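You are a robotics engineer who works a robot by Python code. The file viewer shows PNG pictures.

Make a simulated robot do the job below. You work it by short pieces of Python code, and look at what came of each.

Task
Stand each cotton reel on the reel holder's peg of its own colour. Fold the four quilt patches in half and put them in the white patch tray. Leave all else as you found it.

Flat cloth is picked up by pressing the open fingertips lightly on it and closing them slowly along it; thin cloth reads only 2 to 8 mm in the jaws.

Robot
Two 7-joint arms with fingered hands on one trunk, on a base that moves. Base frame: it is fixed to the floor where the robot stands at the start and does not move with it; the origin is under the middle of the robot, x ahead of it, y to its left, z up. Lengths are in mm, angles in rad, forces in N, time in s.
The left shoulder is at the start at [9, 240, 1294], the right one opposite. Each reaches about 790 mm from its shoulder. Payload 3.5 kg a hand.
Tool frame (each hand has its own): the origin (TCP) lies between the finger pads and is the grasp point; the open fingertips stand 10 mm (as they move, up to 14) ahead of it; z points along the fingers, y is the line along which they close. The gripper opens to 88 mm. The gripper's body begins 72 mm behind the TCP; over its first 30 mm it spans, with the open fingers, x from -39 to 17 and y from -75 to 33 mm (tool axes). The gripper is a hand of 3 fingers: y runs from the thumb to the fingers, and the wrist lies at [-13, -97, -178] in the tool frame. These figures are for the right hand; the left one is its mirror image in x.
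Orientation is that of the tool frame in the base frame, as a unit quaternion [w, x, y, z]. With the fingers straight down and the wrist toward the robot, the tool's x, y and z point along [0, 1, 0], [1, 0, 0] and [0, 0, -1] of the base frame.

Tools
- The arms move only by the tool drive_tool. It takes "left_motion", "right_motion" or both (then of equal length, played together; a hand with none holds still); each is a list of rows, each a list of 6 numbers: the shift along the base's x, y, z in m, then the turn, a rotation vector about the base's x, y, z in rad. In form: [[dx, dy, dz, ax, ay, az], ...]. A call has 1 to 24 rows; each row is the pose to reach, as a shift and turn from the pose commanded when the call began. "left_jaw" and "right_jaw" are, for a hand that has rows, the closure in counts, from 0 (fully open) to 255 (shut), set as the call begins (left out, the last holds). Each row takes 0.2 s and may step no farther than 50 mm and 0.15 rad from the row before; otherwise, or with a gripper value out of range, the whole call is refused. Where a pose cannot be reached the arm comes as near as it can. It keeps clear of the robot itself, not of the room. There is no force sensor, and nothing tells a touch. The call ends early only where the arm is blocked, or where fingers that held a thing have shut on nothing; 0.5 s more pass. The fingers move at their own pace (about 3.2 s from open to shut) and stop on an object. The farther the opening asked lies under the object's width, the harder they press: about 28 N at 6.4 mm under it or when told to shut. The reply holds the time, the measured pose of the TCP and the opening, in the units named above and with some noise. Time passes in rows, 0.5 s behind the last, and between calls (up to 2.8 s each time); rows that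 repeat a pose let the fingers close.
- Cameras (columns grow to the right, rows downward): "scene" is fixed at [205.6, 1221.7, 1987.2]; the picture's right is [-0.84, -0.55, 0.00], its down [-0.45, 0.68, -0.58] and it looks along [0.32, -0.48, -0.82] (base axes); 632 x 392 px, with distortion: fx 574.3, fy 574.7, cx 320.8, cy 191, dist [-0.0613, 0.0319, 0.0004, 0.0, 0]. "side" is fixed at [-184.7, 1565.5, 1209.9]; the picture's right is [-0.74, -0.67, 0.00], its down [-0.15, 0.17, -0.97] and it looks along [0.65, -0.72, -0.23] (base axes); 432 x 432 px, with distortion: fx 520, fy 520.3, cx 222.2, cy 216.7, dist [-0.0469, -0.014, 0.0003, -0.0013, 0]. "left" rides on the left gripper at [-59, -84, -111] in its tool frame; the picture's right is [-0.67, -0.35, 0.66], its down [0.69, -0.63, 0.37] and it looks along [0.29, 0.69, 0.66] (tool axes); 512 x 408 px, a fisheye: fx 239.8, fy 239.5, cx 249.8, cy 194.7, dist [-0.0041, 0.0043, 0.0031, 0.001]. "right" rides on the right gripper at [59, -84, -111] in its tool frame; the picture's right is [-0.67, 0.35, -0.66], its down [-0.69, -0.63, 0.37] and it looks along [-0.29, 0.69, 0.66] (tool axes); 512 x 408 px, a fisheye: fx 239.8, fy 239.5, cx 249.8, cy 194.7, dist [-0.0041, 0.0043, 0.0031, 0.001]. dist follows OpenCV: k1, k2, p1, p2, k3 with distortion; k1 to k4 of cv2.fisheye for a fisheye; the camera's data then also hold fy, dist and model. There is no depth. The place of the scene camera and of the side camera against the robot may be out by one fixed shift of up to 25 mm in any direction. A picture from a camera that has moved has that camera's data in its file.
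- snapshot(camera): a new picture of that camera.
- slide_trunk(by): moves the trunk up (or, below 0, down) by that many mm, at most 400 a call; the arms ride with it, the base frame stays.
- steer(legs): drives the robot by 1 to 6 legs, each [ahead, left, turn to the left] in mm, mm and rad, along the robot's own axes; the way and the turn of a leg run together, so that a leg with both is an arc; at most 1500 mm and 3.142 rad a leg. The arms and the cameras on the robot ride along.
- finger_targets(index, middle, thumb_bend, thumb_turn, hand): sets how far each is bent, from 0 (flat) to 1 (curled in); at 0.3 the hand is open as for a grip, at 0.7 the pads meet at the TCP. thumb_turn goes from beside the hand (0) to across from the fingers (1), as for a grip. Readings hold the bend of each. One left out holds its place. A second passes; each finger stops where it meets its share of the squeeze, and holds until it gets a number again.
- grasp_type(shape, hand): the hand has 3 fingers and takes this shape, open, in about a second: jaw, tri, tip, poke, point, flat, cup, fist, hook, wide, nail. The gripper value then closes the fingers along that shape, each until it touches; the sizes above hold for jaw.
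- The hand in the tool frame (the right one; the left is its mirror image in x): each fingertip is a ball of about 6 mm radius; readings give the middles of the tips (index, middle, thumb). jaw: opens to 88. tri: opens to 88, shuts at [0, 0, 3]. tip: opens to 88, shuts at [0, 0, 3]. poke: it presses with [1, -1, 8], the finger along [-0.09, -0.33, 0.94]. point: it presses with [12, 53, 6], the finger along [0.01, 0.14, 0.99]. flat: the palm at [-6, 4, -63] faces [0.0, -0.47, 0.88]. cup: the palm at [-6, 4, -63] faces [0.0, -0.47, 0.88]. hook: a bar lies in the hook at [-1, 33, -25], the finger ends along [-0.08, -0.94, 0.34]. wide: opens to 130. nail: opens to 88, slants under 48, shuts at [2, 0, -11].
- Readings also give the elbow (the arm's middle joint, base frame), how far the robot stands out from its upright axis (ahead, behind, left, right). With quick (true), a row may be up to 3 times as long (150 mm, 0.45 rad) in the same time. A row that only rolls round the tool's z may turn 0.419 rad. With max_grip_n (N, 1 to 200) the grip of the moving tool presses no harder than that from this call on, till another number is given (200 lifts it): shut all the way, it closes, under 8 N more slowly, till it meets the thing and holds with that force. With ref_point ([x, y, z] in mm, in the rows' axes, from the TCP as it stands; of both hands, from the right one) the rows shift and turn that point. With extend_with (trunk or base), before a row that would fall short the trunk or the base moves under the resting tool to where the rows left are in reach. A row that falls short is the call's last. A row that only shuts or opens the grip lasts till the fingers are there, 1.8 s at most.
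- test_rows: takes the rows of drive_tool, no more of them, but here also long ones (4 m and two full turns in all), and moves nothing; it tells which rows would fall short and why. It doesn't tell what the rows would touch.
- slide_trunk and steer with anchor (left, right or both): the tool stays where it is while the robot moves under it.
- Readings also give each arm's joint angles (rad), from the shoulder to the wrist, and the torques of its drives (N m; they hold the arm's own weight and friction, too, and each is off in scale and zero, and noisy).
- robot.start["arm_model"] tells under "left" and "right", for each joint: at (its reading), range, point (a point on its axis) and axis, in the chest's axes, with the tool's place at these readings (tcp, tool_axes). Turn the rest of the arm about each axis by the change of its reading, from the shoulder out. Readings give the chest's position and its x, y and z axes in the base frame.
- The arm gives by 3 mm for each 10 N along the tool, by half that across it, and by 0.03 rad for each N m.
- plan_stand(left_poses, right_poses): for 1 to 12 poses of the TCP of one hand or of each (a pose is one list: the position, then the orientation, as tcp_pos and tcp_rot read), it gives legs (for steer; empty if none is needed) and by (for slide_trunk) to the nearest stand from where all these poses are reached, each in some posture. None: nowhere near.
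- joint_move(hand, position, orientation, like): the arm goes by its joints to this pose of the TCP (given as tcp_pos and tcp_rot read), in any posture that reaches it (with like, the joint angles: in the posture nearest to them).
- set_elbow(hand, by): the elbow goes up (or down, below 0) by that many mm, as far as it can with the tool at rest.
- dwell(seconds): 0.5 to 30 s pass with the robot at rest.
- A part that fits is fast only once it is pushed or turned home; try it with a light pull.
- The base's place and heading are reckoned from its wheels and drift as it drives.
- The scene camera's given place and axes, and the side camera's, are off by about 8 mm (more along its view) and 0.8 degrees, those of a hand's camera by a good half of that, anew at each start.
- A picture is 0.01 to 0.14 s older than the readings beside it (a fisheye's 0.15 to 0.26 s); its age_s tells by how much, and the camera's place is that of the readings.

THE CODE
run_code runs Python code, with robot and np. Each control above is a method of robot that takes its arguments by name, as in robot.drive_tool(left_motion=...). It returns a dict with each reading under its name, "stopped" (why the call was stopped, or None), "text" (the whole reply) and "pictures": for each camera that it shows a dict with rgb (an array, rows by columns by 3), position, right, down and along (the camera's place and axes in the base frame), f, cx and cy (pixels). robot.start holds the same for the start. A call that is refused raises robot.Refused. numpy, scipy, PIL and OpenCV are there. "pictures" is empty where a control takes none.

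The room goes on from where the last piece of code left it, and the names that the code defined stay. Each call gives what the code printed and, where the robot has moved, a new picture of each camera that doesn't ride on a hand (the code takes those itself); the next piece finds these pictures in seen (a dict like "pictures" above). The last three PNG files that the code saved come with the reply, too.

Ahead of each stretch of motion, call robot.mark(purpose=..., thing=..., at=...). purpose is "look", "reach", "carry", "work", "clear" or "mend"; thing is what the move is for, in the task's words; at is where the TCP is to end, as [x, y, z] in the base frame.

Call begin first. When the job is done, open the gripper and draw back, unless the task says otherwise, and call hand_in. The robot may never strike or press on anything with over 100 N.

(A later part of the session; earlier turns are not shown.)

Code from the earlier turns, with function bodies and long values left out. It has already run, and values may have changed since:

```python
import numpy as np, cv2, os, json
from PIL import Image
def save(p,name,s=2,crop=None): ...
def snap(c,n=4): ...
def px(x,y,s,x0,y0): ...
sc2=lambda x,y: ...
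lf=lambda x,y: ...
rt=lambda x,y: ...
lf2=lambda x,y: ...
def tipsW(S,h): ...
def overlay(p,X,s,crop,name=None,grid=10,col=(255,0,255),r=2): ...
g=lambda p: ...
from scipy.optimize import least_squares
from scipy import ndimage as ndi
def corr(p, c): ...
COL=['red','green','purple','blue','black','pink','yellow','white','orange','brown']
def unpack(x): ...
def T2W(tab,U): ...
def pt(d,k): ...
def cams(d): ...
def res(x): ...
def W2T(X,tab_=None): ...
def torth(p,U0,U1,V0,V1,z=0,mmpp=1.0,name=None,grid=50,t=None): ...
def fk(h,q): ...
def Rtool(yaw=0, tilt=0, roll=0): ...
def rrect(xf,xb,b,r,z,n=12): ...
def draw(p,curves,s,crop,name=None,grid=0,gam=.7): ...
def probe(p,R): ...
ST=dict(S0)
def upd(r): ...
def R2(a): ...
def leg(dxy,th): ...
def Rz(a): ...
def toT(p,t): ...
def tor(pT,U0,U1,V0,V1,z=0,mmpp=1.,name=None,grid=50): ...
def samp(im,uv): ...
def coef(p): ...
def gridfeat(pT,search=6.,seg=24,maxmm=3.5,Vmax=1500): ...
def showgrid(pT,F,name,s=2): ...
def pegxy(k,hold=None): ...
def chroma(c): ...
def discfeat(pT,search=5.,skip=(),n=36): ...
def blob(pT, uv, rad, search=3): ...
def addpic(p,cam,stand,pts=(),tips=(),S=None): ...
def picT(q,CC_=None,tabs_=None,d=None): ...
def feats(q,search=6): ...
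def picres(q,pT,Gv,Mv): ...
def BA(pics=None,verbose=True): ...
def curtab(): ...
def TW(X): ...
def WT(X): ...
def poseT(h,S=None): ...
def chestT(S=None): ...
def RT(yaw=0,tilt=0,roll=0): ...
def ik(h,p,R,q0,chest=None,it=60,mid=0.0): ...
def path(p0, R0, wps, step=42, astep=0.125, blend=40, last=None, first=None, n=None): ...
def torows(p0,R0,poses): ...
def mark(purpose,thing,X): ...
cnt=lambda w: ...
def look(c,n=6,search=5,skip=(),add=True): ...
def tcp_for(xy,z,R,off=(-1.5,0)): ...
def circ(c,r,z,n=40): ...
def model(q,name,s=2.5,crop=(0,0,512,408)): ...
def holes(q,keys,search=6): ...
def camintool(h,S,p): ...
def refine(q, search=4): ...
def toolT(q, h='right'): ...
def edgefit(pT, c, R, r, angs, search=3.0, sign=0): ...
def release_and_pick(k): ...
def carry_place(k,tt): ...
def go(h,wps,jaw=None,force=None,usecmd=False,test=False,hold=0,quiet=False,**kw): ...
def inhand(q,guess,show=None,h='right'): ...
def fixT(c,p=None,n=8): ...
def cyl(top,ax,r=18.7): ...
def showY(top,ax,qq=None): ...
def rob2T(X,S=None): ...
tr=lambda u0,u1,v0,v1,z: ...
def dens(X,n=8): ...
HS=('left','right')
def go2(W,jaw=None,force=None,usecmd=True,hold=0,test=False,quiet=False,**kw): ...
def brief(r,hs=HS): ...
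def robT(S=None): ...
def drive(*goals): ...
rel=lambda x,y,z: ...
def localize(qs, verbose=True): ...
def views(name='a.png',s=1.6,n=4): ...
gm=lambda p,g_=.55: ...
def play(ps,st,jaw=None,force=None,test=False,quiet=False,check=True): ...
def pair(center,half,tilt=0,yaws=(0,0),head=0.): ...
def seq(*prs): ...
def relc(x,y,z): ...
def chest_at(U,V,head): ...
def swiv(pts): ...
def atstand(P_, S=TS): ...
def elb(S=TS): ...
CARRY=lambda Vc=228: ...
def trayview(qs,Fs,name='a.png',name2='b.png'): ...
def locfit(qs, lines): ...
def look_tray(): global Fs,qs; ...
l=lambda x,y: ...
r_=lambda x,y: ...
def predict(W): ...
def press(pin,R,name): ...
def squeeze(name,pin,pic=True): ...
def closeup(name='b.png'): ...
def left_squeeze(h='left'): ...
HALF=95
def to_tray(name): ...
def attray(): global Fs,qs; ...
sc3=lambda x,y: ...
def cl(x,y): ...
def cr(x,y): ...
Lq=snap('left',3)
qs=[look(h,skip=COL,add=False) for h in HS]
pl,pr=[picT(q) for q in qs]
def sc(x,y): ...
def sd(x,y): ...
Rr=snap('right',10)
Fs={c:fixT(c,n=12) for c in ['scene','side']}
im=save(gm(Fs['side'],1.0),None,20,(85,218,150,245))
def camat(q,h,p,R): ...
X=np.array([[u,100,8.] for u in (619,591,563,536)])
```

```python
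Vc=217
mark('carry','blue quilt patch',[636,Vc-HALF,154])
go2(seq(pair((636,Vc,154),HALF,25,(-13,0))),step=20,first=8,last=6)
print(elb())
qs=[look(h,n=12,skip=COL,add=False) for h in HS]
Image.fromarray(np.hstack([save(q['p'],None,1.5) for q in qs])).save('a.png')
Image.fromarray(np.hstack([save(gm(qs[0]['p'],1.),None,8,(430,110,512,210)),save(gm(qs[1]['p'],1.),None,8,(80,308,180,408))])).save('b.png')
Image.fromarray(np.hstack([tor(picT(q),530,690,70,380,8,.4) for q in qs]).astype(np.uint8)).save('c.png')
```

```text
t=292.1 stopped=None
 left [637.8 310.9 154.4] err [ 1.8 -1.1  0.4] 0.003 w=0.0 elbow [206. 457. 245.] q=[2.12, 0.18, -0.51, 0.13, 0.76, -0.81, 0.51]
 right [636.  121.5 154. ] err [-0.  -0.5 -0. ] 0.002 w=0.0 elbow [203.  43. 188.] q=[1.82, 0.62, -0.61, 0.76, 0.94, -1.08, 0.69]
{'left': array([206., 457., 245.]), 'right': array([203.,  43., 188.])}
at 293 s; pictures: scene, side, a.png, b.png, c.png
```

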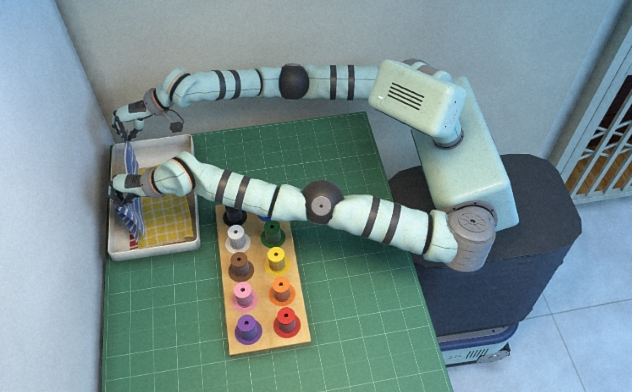

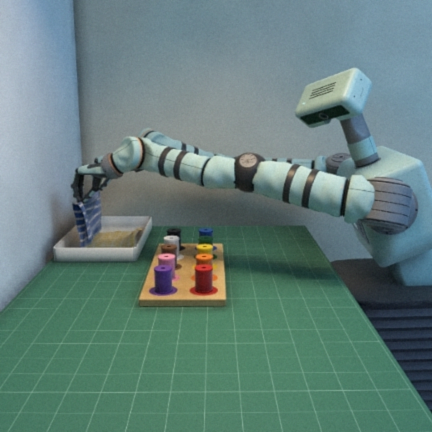

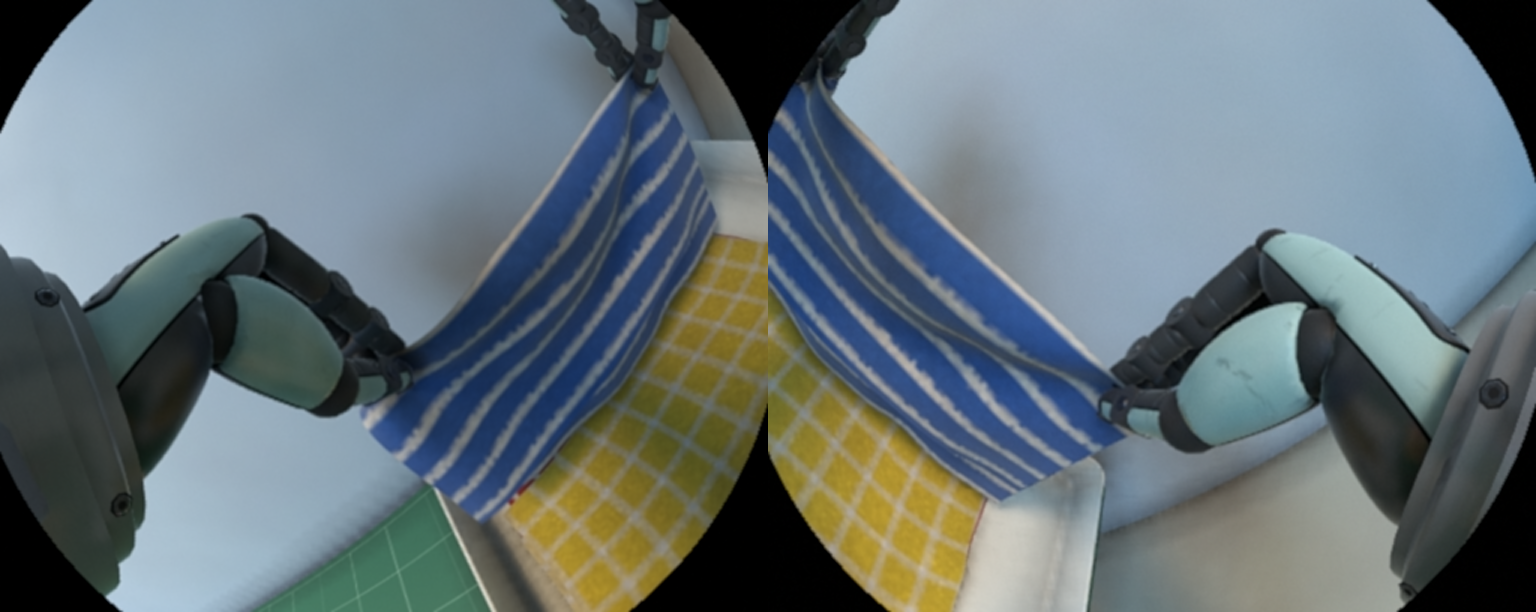

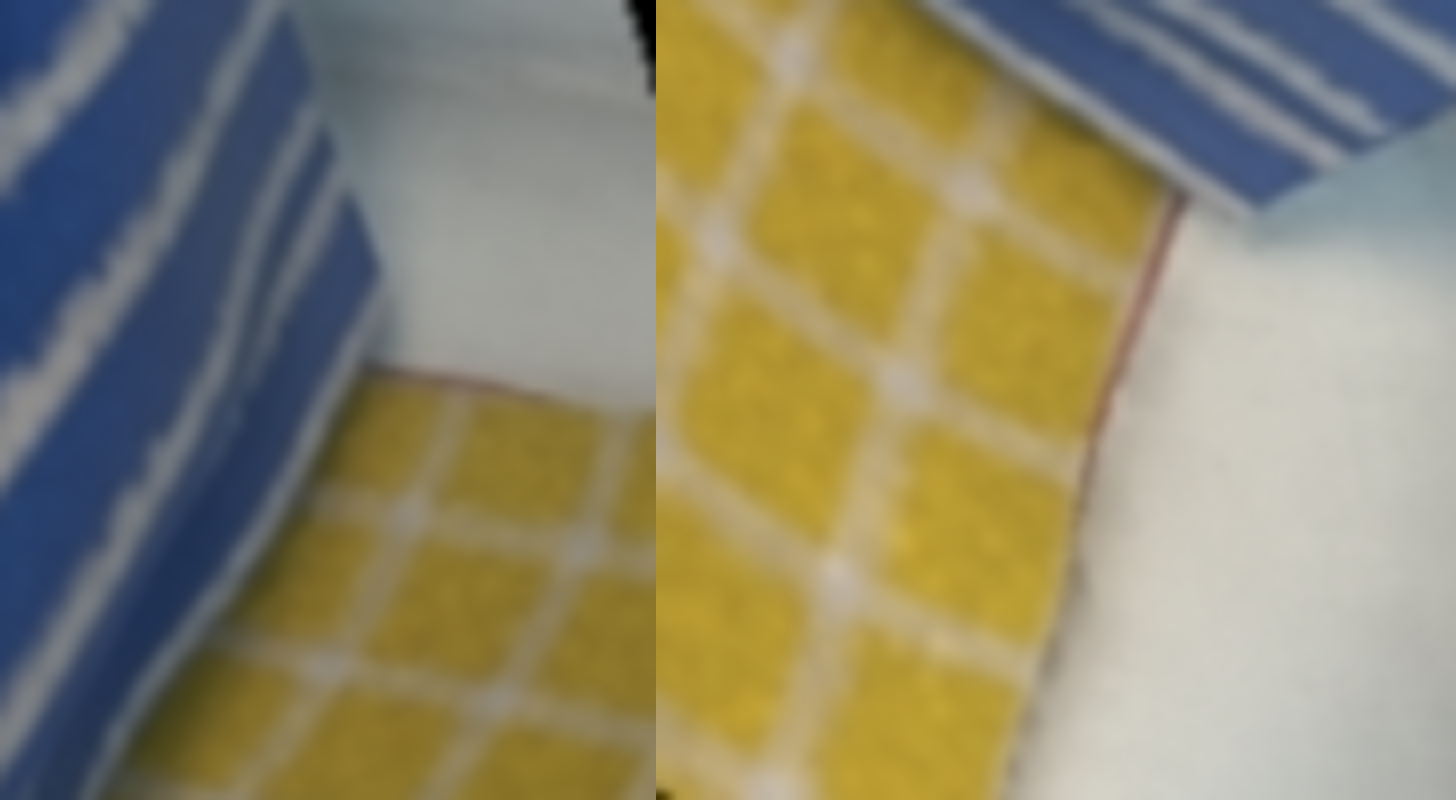

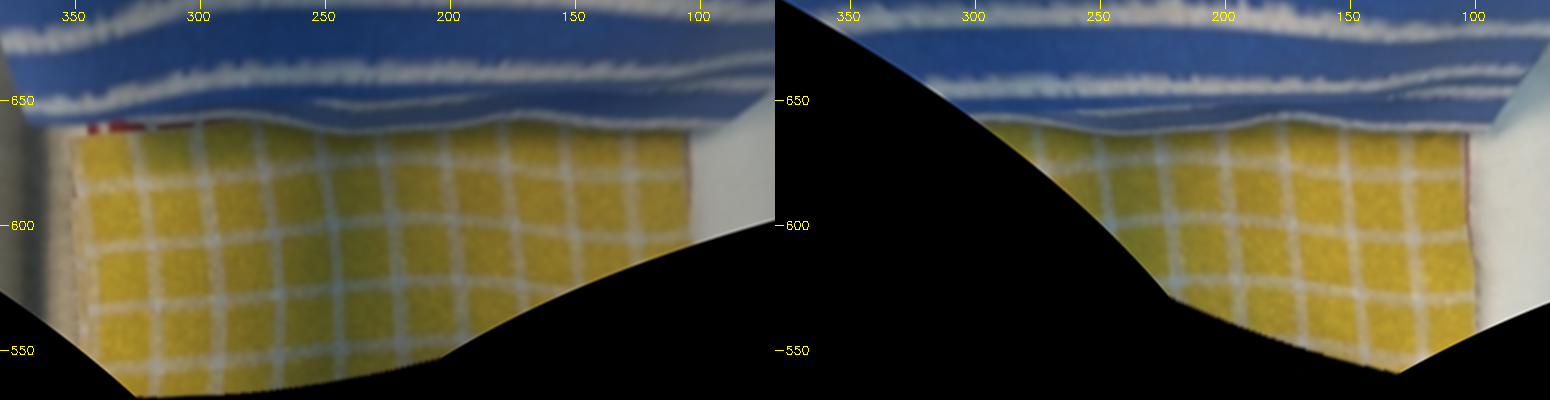

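```python
cur=[picT(q) for q in qs]
def samp(p,U,V,z):
    X=np.stack([U.ravel(),V.ravel(),np.full(U.size,z)],1); uv=proj(p,X).astype(np.float32)
    im=p['rgb'].astype(np.float32); g=np.log(im[...,2]+8)-np.log(im[...,0]+8)
    o=cv2.remap(g,uv[:,0].reshape(U.shape),uv[:,1].reshape(U.shape),cv2.INTER_CUBIC,borderValue=np.nan)
    lum=cv2.remap(im.sum(2),uv[:,0].reshape(U.shape),uv[:,1].reshape(U.shape),cv2.INTER_LINEAR,borderValue=0)
    o[lum<120]=np.nan; return o
def crossing(p,u,v,z=8.):
    U,V=np.meshgrid(u+np.arange(-9,9.1,.5),v+np.arange(-9,9.1,.5),indexing='ij'); g=samp(p,U,V,z)
    if not np.isfinite(g).all(): return None
    def f(x):
        a=np.exp(-((U-x[0]-x[5]*(V-x[1]))/x[7])**2/2); b=np.exp(-((V-x[1]-x[6]*(U-x[0]))/x[7])**2/2)
        return (x[2]+x[3]*(a+b)+x[4]*a*b-g).ravel()
    s=least_squares(f,[u,v,np.median(g),.5,0,0,0,2.]); return np.array([s.x[0],s.x[1],z]) if s.x[3]>.15 else None
guess={0:[(620,128),(620,152),(622,176),(626,201),(626,226),(622,250),(619,274),(617,298),(615,322)],
       1:[(595,125),(596,149),(599,174),(602,199),(602,224),(598,247),(595,271),(593,295),(591,320)],
       2:[(571,122),(574,146),(576,171),(578,196),(577,221),(573,245),(570,269),(568,293),(567,318)]}
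for r_,gs in guess.items():
    for u,v in gs:
        obs=[];nm=''
        for k,p in zip('LRlr',cur+[pl,pr]):
            c=crossing(p,u,v)
            if c is not None and np.hypot(c[0]-u,c[1]-v)<5: obs.append((p,proj(p,c)[0])); nm+=k
        if len(obs)>=2:
            X,e=tri(obs); s=''
            if nm.startswith('LR'): s=tri(obs[:2])[0].round(1)
            print(r_,nm,X.round(1),np.abs(e).max(),s)
        else: print(r_,nm,(u,v))
```

```text
0 LRr [621.4 126.6   5.9] 0.0 [621.4 126.7   5.9]
0 LRr [622.4 151.5   5. ] 0.0 [622.4 151.5   5. ]
0 LRlr [625.4 176.7   5.2] 0.2 [625.6 176.7   4.8]
0 LRl [627.9 201.2   5.1] 0.3 [628.3 201.2   4.7]
0 LRl [628.5 226.2   5.5] 0.3 [629.  226.4   4.9]
0 LRl [626.7 250.4   5.1] 0.3 [627.  250.4   4.9]
0 Ll [620.7 274.8   9.6] 0.2 
0 Ll [617.8 298.7   9.4] 0.2 
0 Ll [617.3 323.3   7.2] 0.1 
1 R (595, 125)
1 LR [597.6 149.3   6. ] 0.0 [597.6 149.3   6. ]
1 LR [600.9 173.8   6.1] 0.0 [600.9 173.8   6.1]
1 LR [603.7 198.3   5.7] 0.0 [603.7 198.3   5.7]
1 LR [603.9 222.8   5.5] 0.0 [603.9 222.8   5.5]
1 L (598, 247)
1 L (595, 271)
1 Ll [594.3 294.9   7.6] 0.1 
1 L (591, 320)
2 R (571, 122)
2 R (574, 146)
2 R (576, 171)
2 LR [578.9 195.5   5.2] 0.0 [578.9 195.5   5.2]
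2 L (577, 221)
2 L (573, 245)
2 L (570, 269)
2 L (568, 293)
2 L (567, 318)
at 293 s; pictures: none, as the robot has not moved
```

```python
pR=cur[1]; pL=cur[0]
Pt={}
for r_,gs in guess.items():
    for j,(u,v) in enumerate(gs[:5]):
        c=crossing(pR,u+1,v,6.); c2=crossing(pL,u+1,v,6.)
        if c is None: continue
        Pt[r_,j]=(c,tri([(pR,proj(pR,c)[0]),(pL,proj(pL,c2)[0])])[0] if c2 is not None else None)
for k,v in Pt.items(): print(k,v[0].round(2),None if v[1] is None else v[1].round(2))
for (r_,j),(c,X) in Pt.items():
    for k in [(r_+1,j),(r_,j+1)]:
        if k in Pt: print((r_,j),k,'flat dist',np.linalg.norm(c-Pt[k][0]).round(2))
print(np.round(pR['position'],1))
Image.fromarray(np.asarray(tor(pR,545,655,85,185,6,.125,grid=10)).astype(np.uint8)).save('c.png')
```

```text
(0, 0) [621.4 126.7   6. ] [621.4 126.7   5.9]
(0, 1) [621.9 151.6   6. ] [622.4 151.5   5. ]
(0, 2) [625.  176.7   6. ] [625.6 176.7   4.8]
(0, 3) [627.6 201.1   6. ] [628.3 201.2   4.7]
(0, 4) [628.4 226.1   6. ] [629.  226.4   4.9]
(1, 0) [596.  124.6   6. ] None
(1, 1) [597.6 149.3   6. ] [597.6 149.3   6. ]
(1, 2) [601.  173.8   6. ] [600.9 173.8   6.1]
(1, 3) [603.5 198.2   6. ] [603.7 198.3   5.7]
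(1, 4) [603.8 222.7   6. ] [603.9 222.8   5.5]
(2, 0) [570.8 122.    6. ] None
(2, 1) [573.2 146.3   6. ] None
(2, 2) [576.5 170.8   6. ] None
(2, 3) [578.7 195.4   6. ] [578.9 195.4   5.2]
(0, 0) (1, 0) flat dist 25.48
(0, 0) (0, 1) flat dist 24.92
(0, 1) (1, 1) flat dist 24.43
(0, 1) (0, 2) flat dist 25.28
(0, 2) (1, 2) flat dist 24.23
(0, 2) (0, 3) flat dist 24.54
(0, 3) (1, 3) flat dist 24.26
(0, 3) (0, 4) flat dist 25.05
(0, 4) (1, 4) flat dist 24.92
(1, 0) (2, 0) flat dist 25.25
(1, 0) (1, 1) flat dist 24.71
(1, 1) (2, 1) flat dist 24.53
(1, 1) (1, 2) flat dist 24.73
(1, 2) (2, 2) flat dist 24.67
(1, 2) (1, 3) flat dist 24.59
(1, 3) (2, 3) flat dist 24.98
(1, 3) (1, 4) flat dist 24.45
(2, 0) (2, 1) flat dist 24.5
(2, 1) (2, 2) flat dist 24.65
(2, 2) (2, 3) flat dist 24.73
[522.6 181.6 217.7]
at 293 s; pictures: c.png
```

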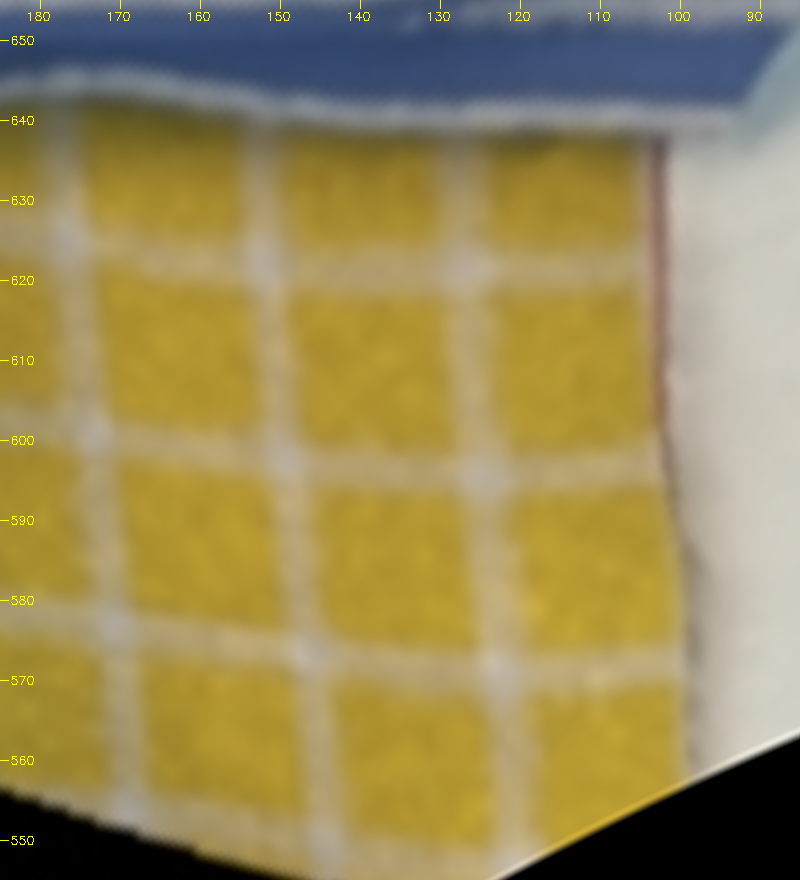

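```python
mark('carry','blue quilt patch',[548,Vc-HALF,33])
W=seq(pair((661,Vc,156),HALF,42,(-15,0)),pair((661,Vc,137),HALF,42,(-15,0)),pair((645,Vc,112),HALF,37,(-15,0)))
predict(W)
go2(W,step=16,first=8,last=7,blend=[12,8])
print(elb())
look_tray()
```

```text
left elbow [188. 406. 239.] err 0.0 margin 0.06
right elbow [196.  17. 133.] err 0.0 margin 0.9
t=294.7 stopped=None
 left [645.4 311.8 112.3] err [ 0.4 -0.2  0.3] 0.005 w=0.0 elbow [228. 528. 148.] q=[1.78, 0.34, -0.66, 0.73, 0.49, -0.76, 0.88]
 right [644.9 121.9 111.9] err [-0.1 -0.1 -0.1] 0.001 w=0.0 elbow [191.  18. 133.] q=[1.63, 0.66, -0.63, 0.95, 0.61, -0.82, 0.87]
{'left': array([227., 528., 148.]), 'right': array([191.,  18., 133.])}
Traceback (most recent call last):
  File "code44", line 7, in views
    qs=[look(h,n=n,skip=COL,add=False) for h in HS]
        ~~~~^^^^^^^^^^^^^^^^^^^^^^^^^^
  File "code16", line 50, in look
    feats(q,search)
    ~~~~~^^^^^^^^^^
  File "code14", line 52, in feats
    pT=picT(q); q['g']=gridfeat(pT,search); q['dc']=discfeat(pT,min(search,7),q['skip']) if q['cam']!='side' else np.zeros((0,4))
                       ~~~~~~~~^^^^^^^^^^^
  File "code13", line 32, in gridfeat
    uv=proj(pT,mk(A,B).reshape(-1,3)).reshape(*A.shape,2); S=samp(im,uv)
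                                                             ~~~~^^^^^^^
TypeError: samp() missing 2 required positional arguments: 'V' and 'z'
at 295 s; pictures: scene, side
```

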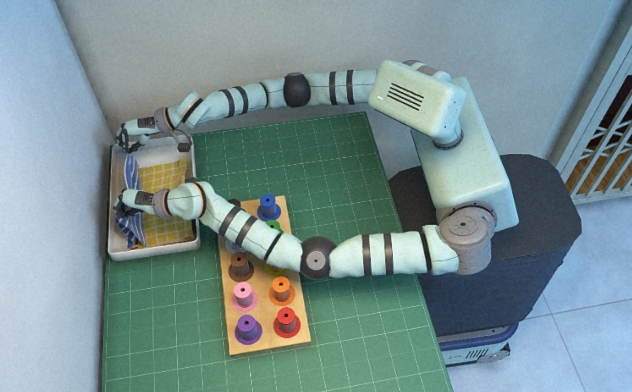

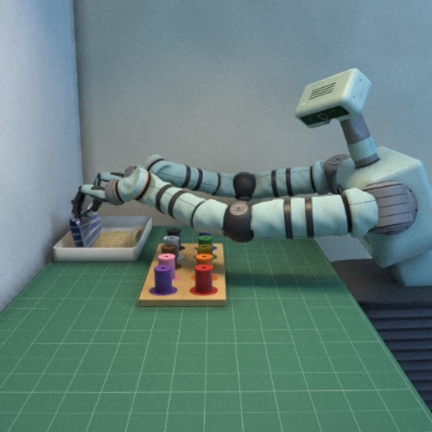

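```python
import linecache,re
samp2=samp
found=[]
for k in list(linecache.cache):
    if k.startswith('code'):
        src=''.join(linecache.getlines(k))
        for nm in ['samp','cl','cr','sc','sd','crossing','camat']:
            if re.search(r'^def %s\('%nm,src,re.M): found.append((k,nm))
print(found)
src=''.join(linecache.getlines('code13')); i=src.find('def samp('); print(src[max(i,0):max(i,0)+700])
```

```text
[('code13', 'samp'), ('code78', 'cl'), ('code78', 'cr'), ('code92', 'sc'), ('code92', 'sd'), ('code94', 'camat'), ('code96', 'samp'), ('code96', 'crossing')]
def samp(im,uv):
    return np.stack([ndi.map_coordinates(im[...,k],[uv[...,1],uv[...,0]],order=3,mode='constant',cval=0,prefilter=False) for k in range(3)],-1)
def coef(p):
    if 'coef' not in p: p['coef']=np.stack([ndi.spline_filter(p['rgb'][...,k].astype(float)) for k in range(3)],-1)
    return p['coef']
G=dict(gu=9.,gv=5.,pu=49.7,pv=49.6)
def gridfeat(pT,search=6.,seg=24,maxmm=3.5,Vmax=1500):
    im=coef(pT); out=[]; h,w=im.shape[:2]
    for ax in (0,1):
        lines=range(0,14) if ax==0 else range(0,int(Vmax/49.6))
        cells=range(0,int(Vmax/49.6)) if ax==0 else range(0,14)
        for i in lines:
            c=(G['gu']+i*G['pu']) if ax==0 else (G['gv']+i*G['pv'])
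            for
at 295 s; pictures: none, as the robot has not moved
```

```python
def samp(im,uv):
    return np.stack([ndi.map_coordinates(im[...,k],[uv[...,1],uv[...,0]],order=3,mode='constant',cval=0,prefilter=False) for k in range(3)],-1)
look_tray()
Image.fromarray(np.hstack([tor(picT(q),560,720,70,380,7,.4) for q in qs]).astype(np.uint8)).save('c.png')
```

```text
at 295 s; pictures: a.png, b.png, c.png
```

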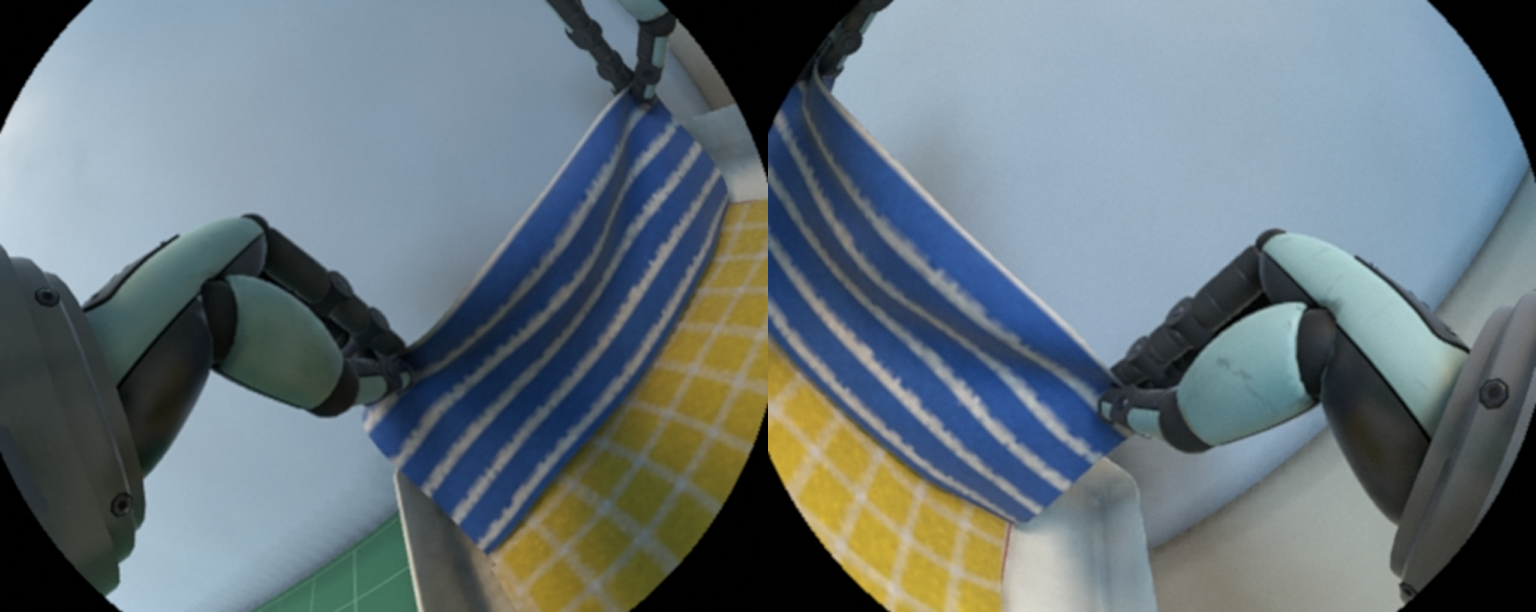

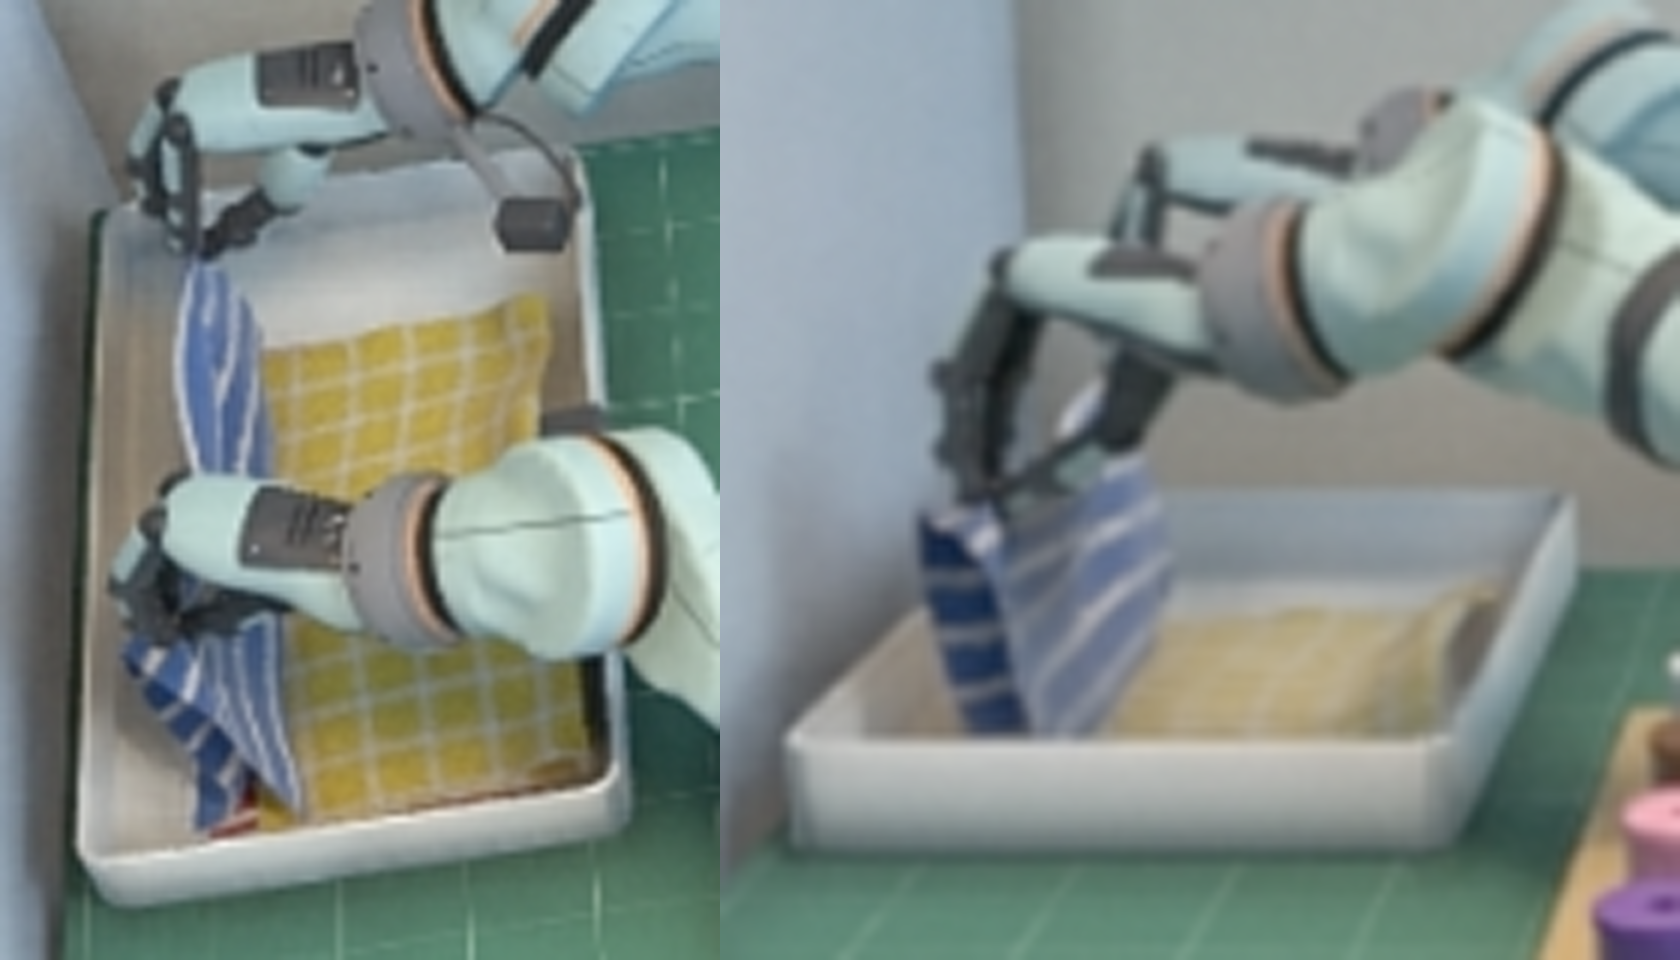

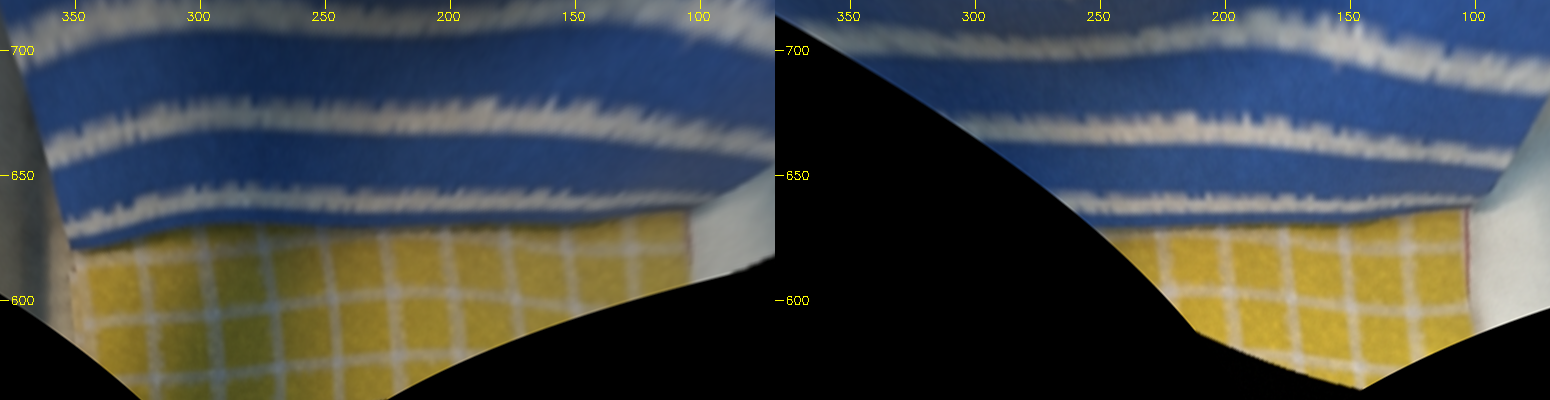

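```python
W=seq(pair((608,Vc,109),HALF,27,(-13,0)),pair((578,Vc,93),HALF,18,(-11,0)),pair((556,Vc,68),HALF,10,(-10,0)),pair((545,Vc,42),HALF,4,(-8,0)),pair((543,Vc,30),HALF,2,(-8,0)))
go2(W,step=16,first=8,last=5,blend=14)
print(elb())
look_tray()
Image.fromarray(np.hstack([tor(picT(q),490,710,60,390,9,.42) for q in qs]).astype(np.uint8)).save('c.png')
```

```text
t=297.7 stopped=None
 left [542.7 311.4  29.9] err [-0.3 -0.6 -0.1] 0.006 w=0.0 elbow [222. 515. 131.] q=[1.73, 0.27, -0.55, 0.87, 0.94, -1.61, 1.08]
 right [542.3 121.7  30. ] err [-0.7 -0.3 -0. ] 0.005 w=0.0 elbow [181.  -3. 126.] q=[1.57, 0.71, -0.61, 1.12, 1.23, -1.55, 0.96]
{'left': array([222., 515., 131.]), 'right': array([181.,  -3., 126.])}
at 298 s; pictures: scene, side, a.png, b.png, c.png
```

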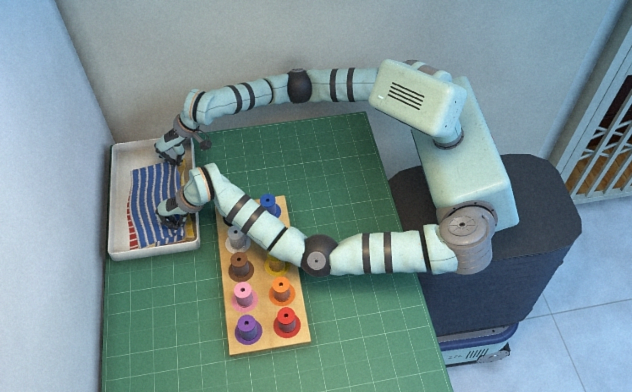

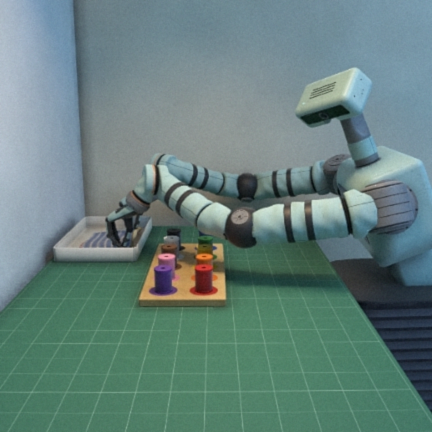

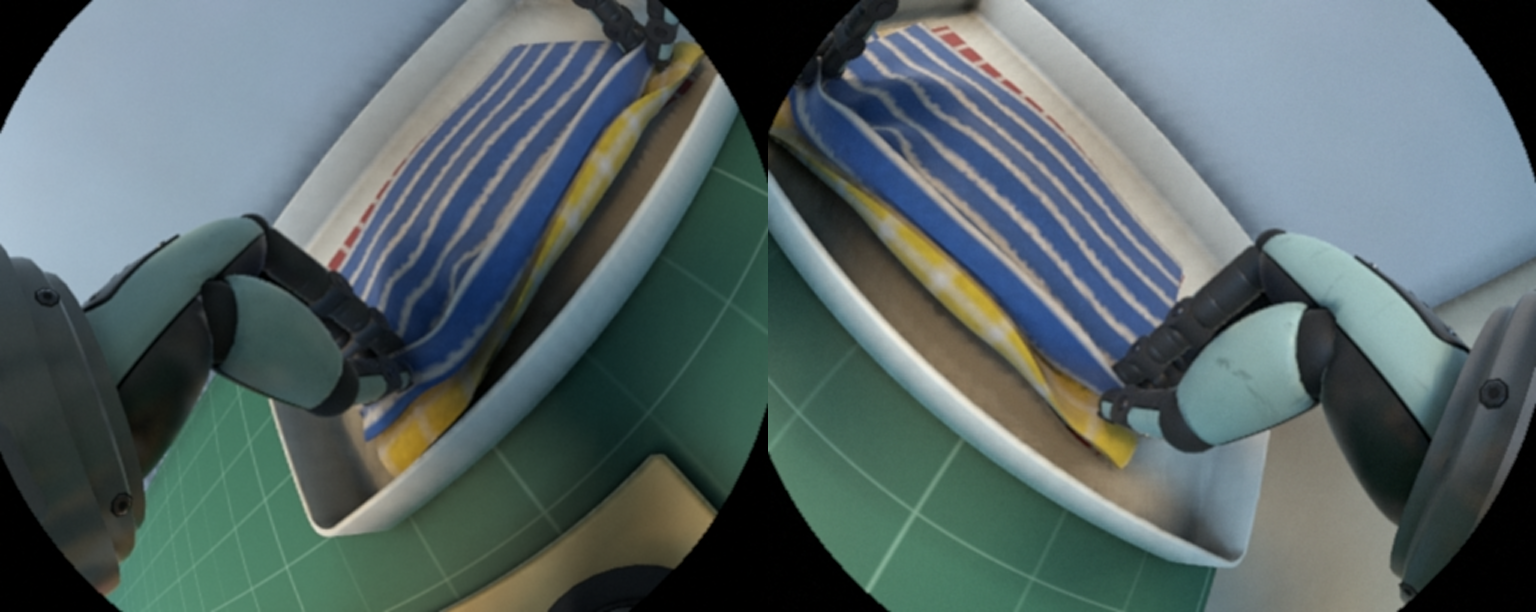

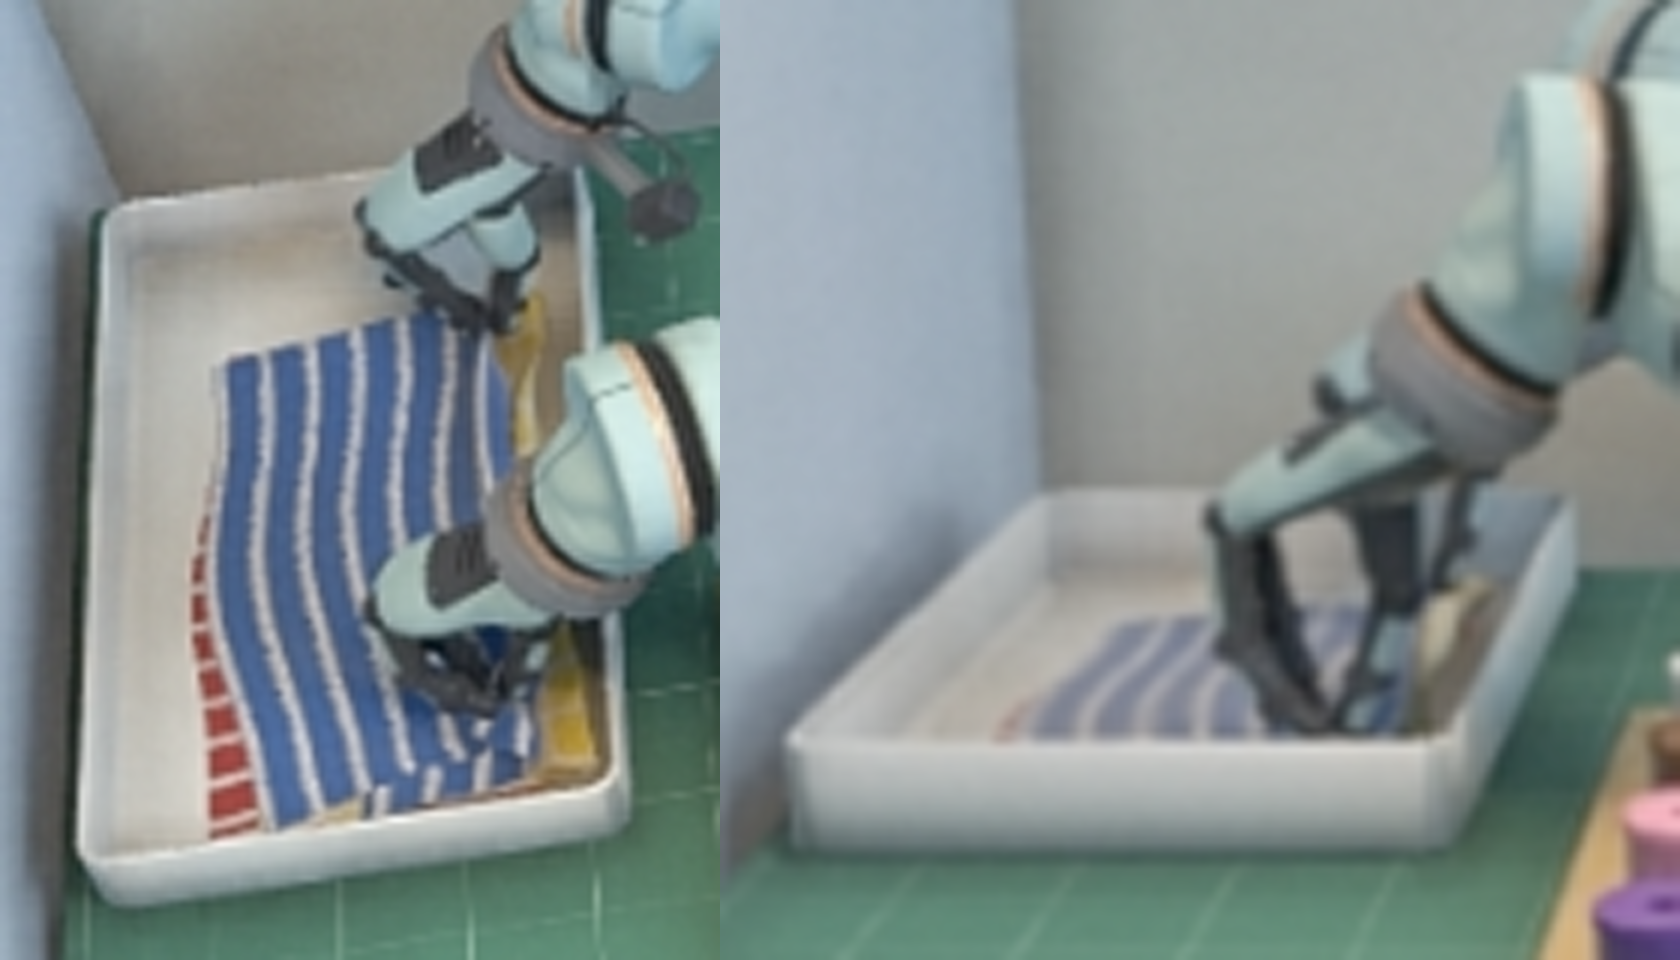

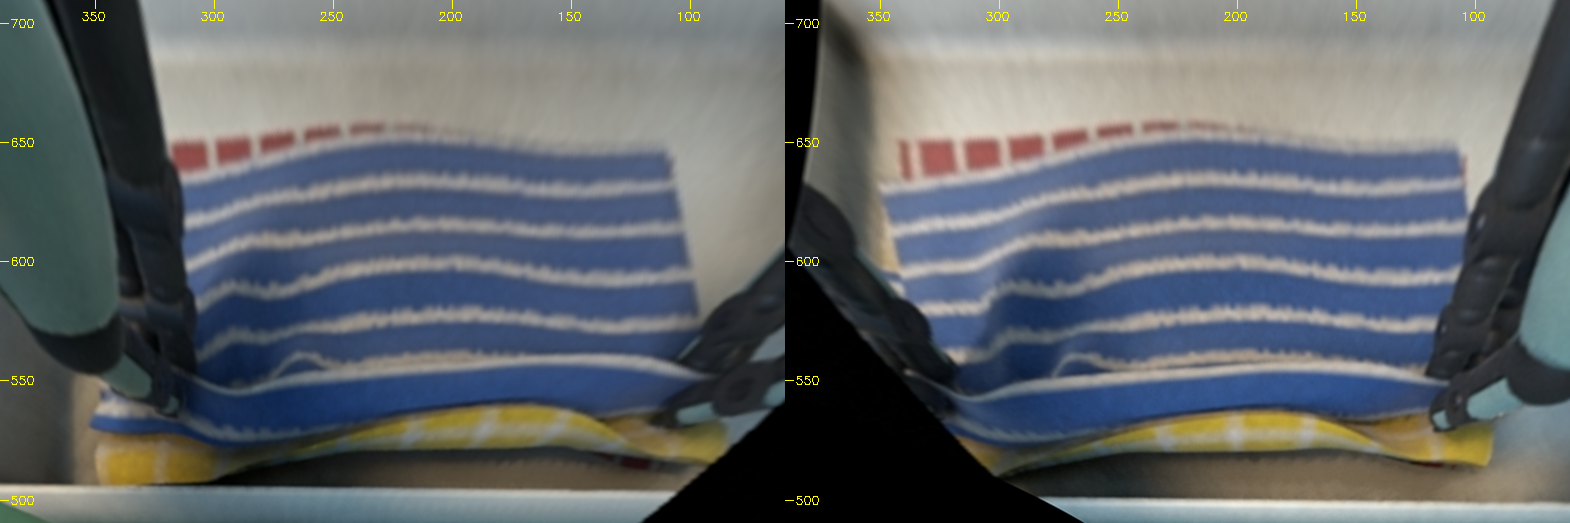

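```python
L=snap('left',8); Rr=snap('right',8); Fs={c:fixT(c,n=12) for c in ['scene','side']}
Image.fromarray(np.hstack([save(gm(L,.7),None,6,(210,170,350,330)),save(gm(Rr,.7),None,8,(10,0,130,120))])).save('a.png')
save(gm(Fs['scene'],.85),'b.png',18,(125,210,200,255),grid=10)
def sc(x,y): return (95+x/6-.5,110+y/6-.5)
for nm,xy in [('far-left',(260,830)),('lower left',(361,793)),('red',(208,838))]: print(nm,onz(Fs['scene'],sc(*xy),7).round(1))
```

```text
far-left [[637.1 347.    7. ]]
lower left [[597.  336.8   7. ]]
red [[657.5 347.2   7. ]]
at 298 s; pictures: a.png, b.png
```

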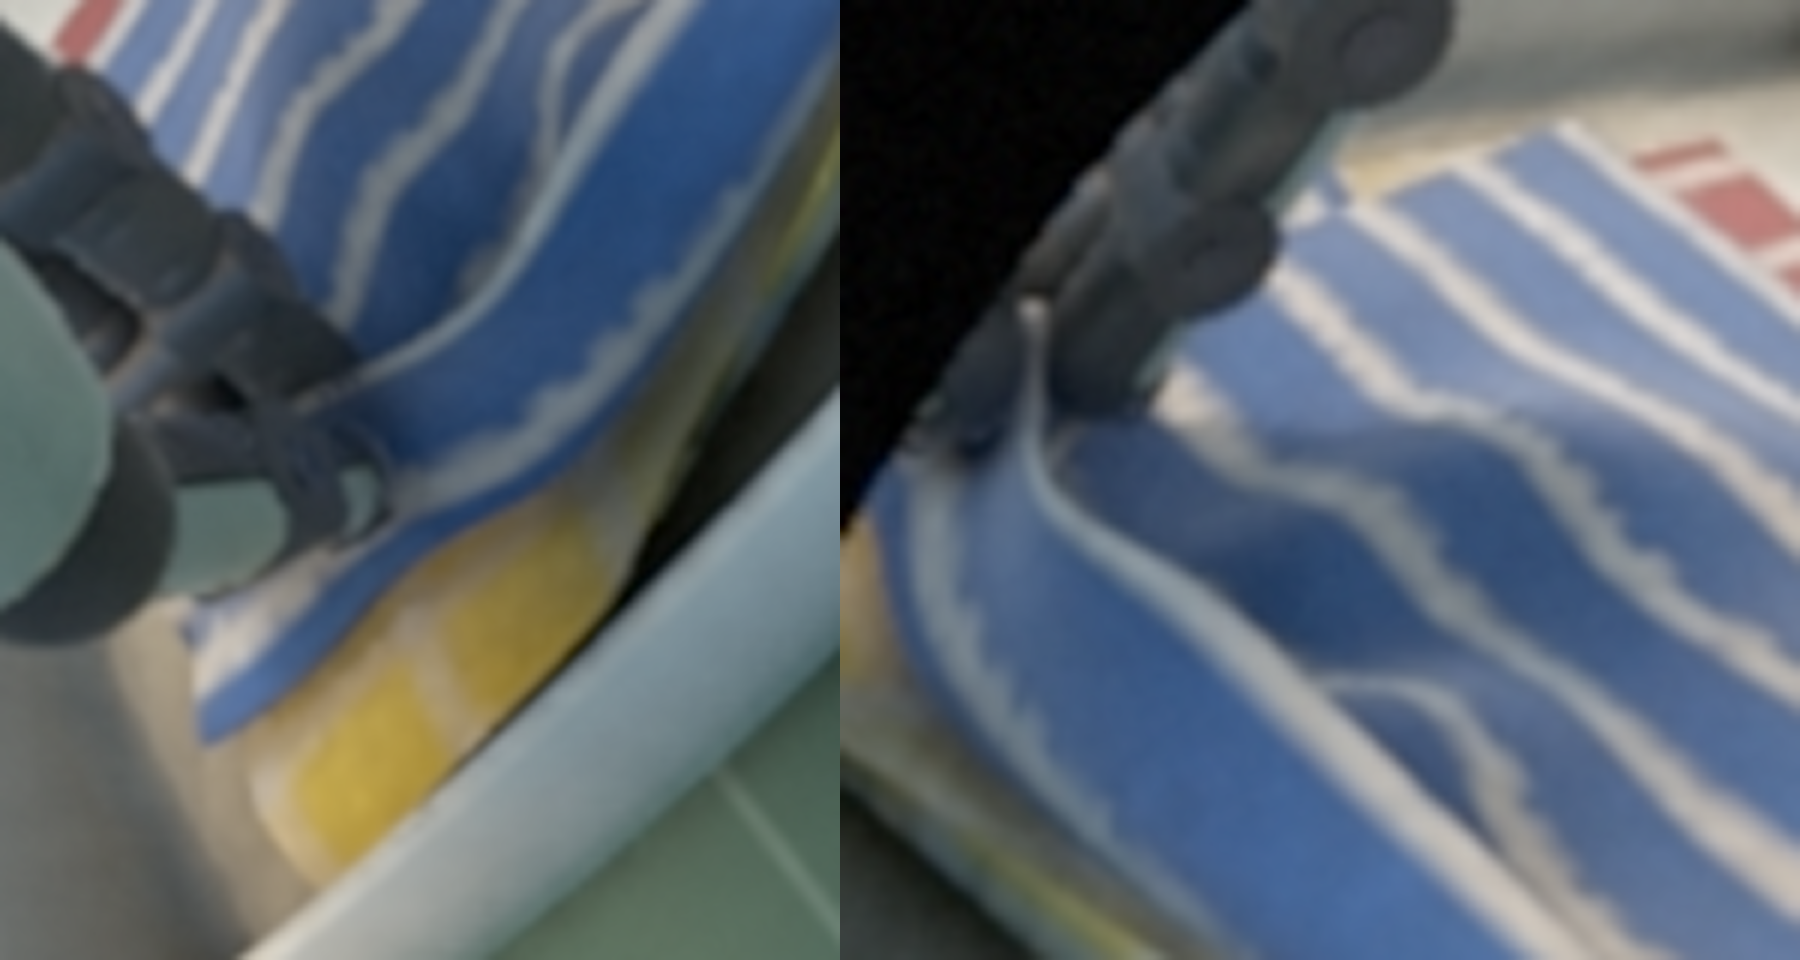

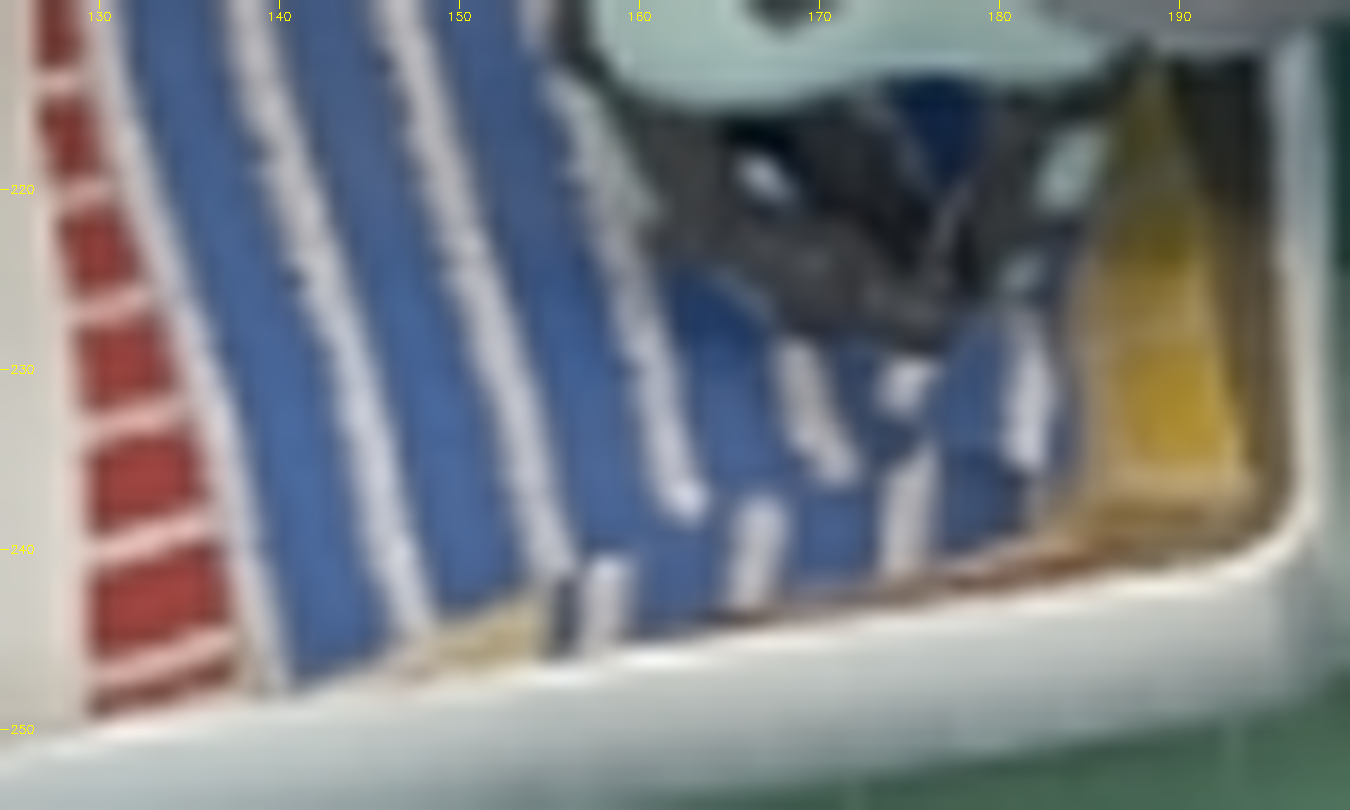

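```python
mark('work','blue quilt patch',[531,Vc-HALF,29])
go2(seq(pair((531,Vc,29),HALF,-4,(-8,0))),step=6,first=4,last=3)
Fs={c:fixT(c,n=8) for c in ['scene','side']}
Image.fromarray(np.hstack([save(gm(Fs['scene'],.85),None,11,(120,150,205,255)),save(gm(Fs['side'],.7),None,15,(105,185,160,262))])).save('c.png')
mark('clear','blue quilt patch',[560,Vc-HALF,125])
go2(seq(pair((537,Vc,31),HALF,-4,(-8,0))),jaw=cnt(27),step=1.6,first=1.5,last=1.5)
go2(seq(pair((541,Vc,72),HALF,-2,(-8,0)),pair((560,Vc+4,125),HALF,8,(-8,0))),step=22,first=6,last=10,blend=20)
print(elb())
look_tray()
Image.fromarray(np.hstack([tor(picT(q),480,710,20,390,9,.47) for q in qs]).astype(np.uint8)).save('a.png')
```

```text
t=298.8 stopped=None
 left [531.2 311.4  29.2] err [ 0.2 -0.6  0.2] 0.003 w=0.0 elbow [222. 504. 143.] q=[1.77, 0.24, -0.52, 0.78, 1.02, -1.7, 1.07]
 right [531.  121.7  28.7] err [-0.  -0.3 -0.3] 0.002 w=0.0 elbow [187.   6. 134.] q=[1.61, 0.7, -0.61, 1.06, 1.33, -1.67, 0.96]
t=300.1 stopped=None
 left [537.3 311.5  31.3] err [ 0.3 -0.5  0.3] 0.004 w=24.8 elbow [221. 498. 151.] q=[1.8, 0.23, -0.52, 0.71, 1.01, -1.66, 1.03]
 right [537.  121.5  30.8] err [-0.  -0.5 -0.2] 0.002 w=26.2 elbow [189.  12. 139.] q=[1.63, 0.68, -0.61, 1.01, 1.32, -1.66, 0.93]
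t=302.0 stopped=None
 left [559.5 315.9 124.8] err [-0.5 -0.1 -0.2] 0.004 w=24.8 elbow [227. 509. 180.] q=[1.88, 0.3, -0.5, 0.82, 0.95, -1.63, 1.04]
 right [560.  125.6 125.1] err [-0.  -0.4  0.1] 0.005 w=26.2 elbow [193.  11. 172.] q=[1.73, 0.71, -0.58, 1.05, 1.24, -1.6, 0.93]
{'left': array([226., 509., 180.]), 'right': array([192.,  11., 172.])}
at 302 s; pictures: scene, side, c.png, b.png, a.png
```

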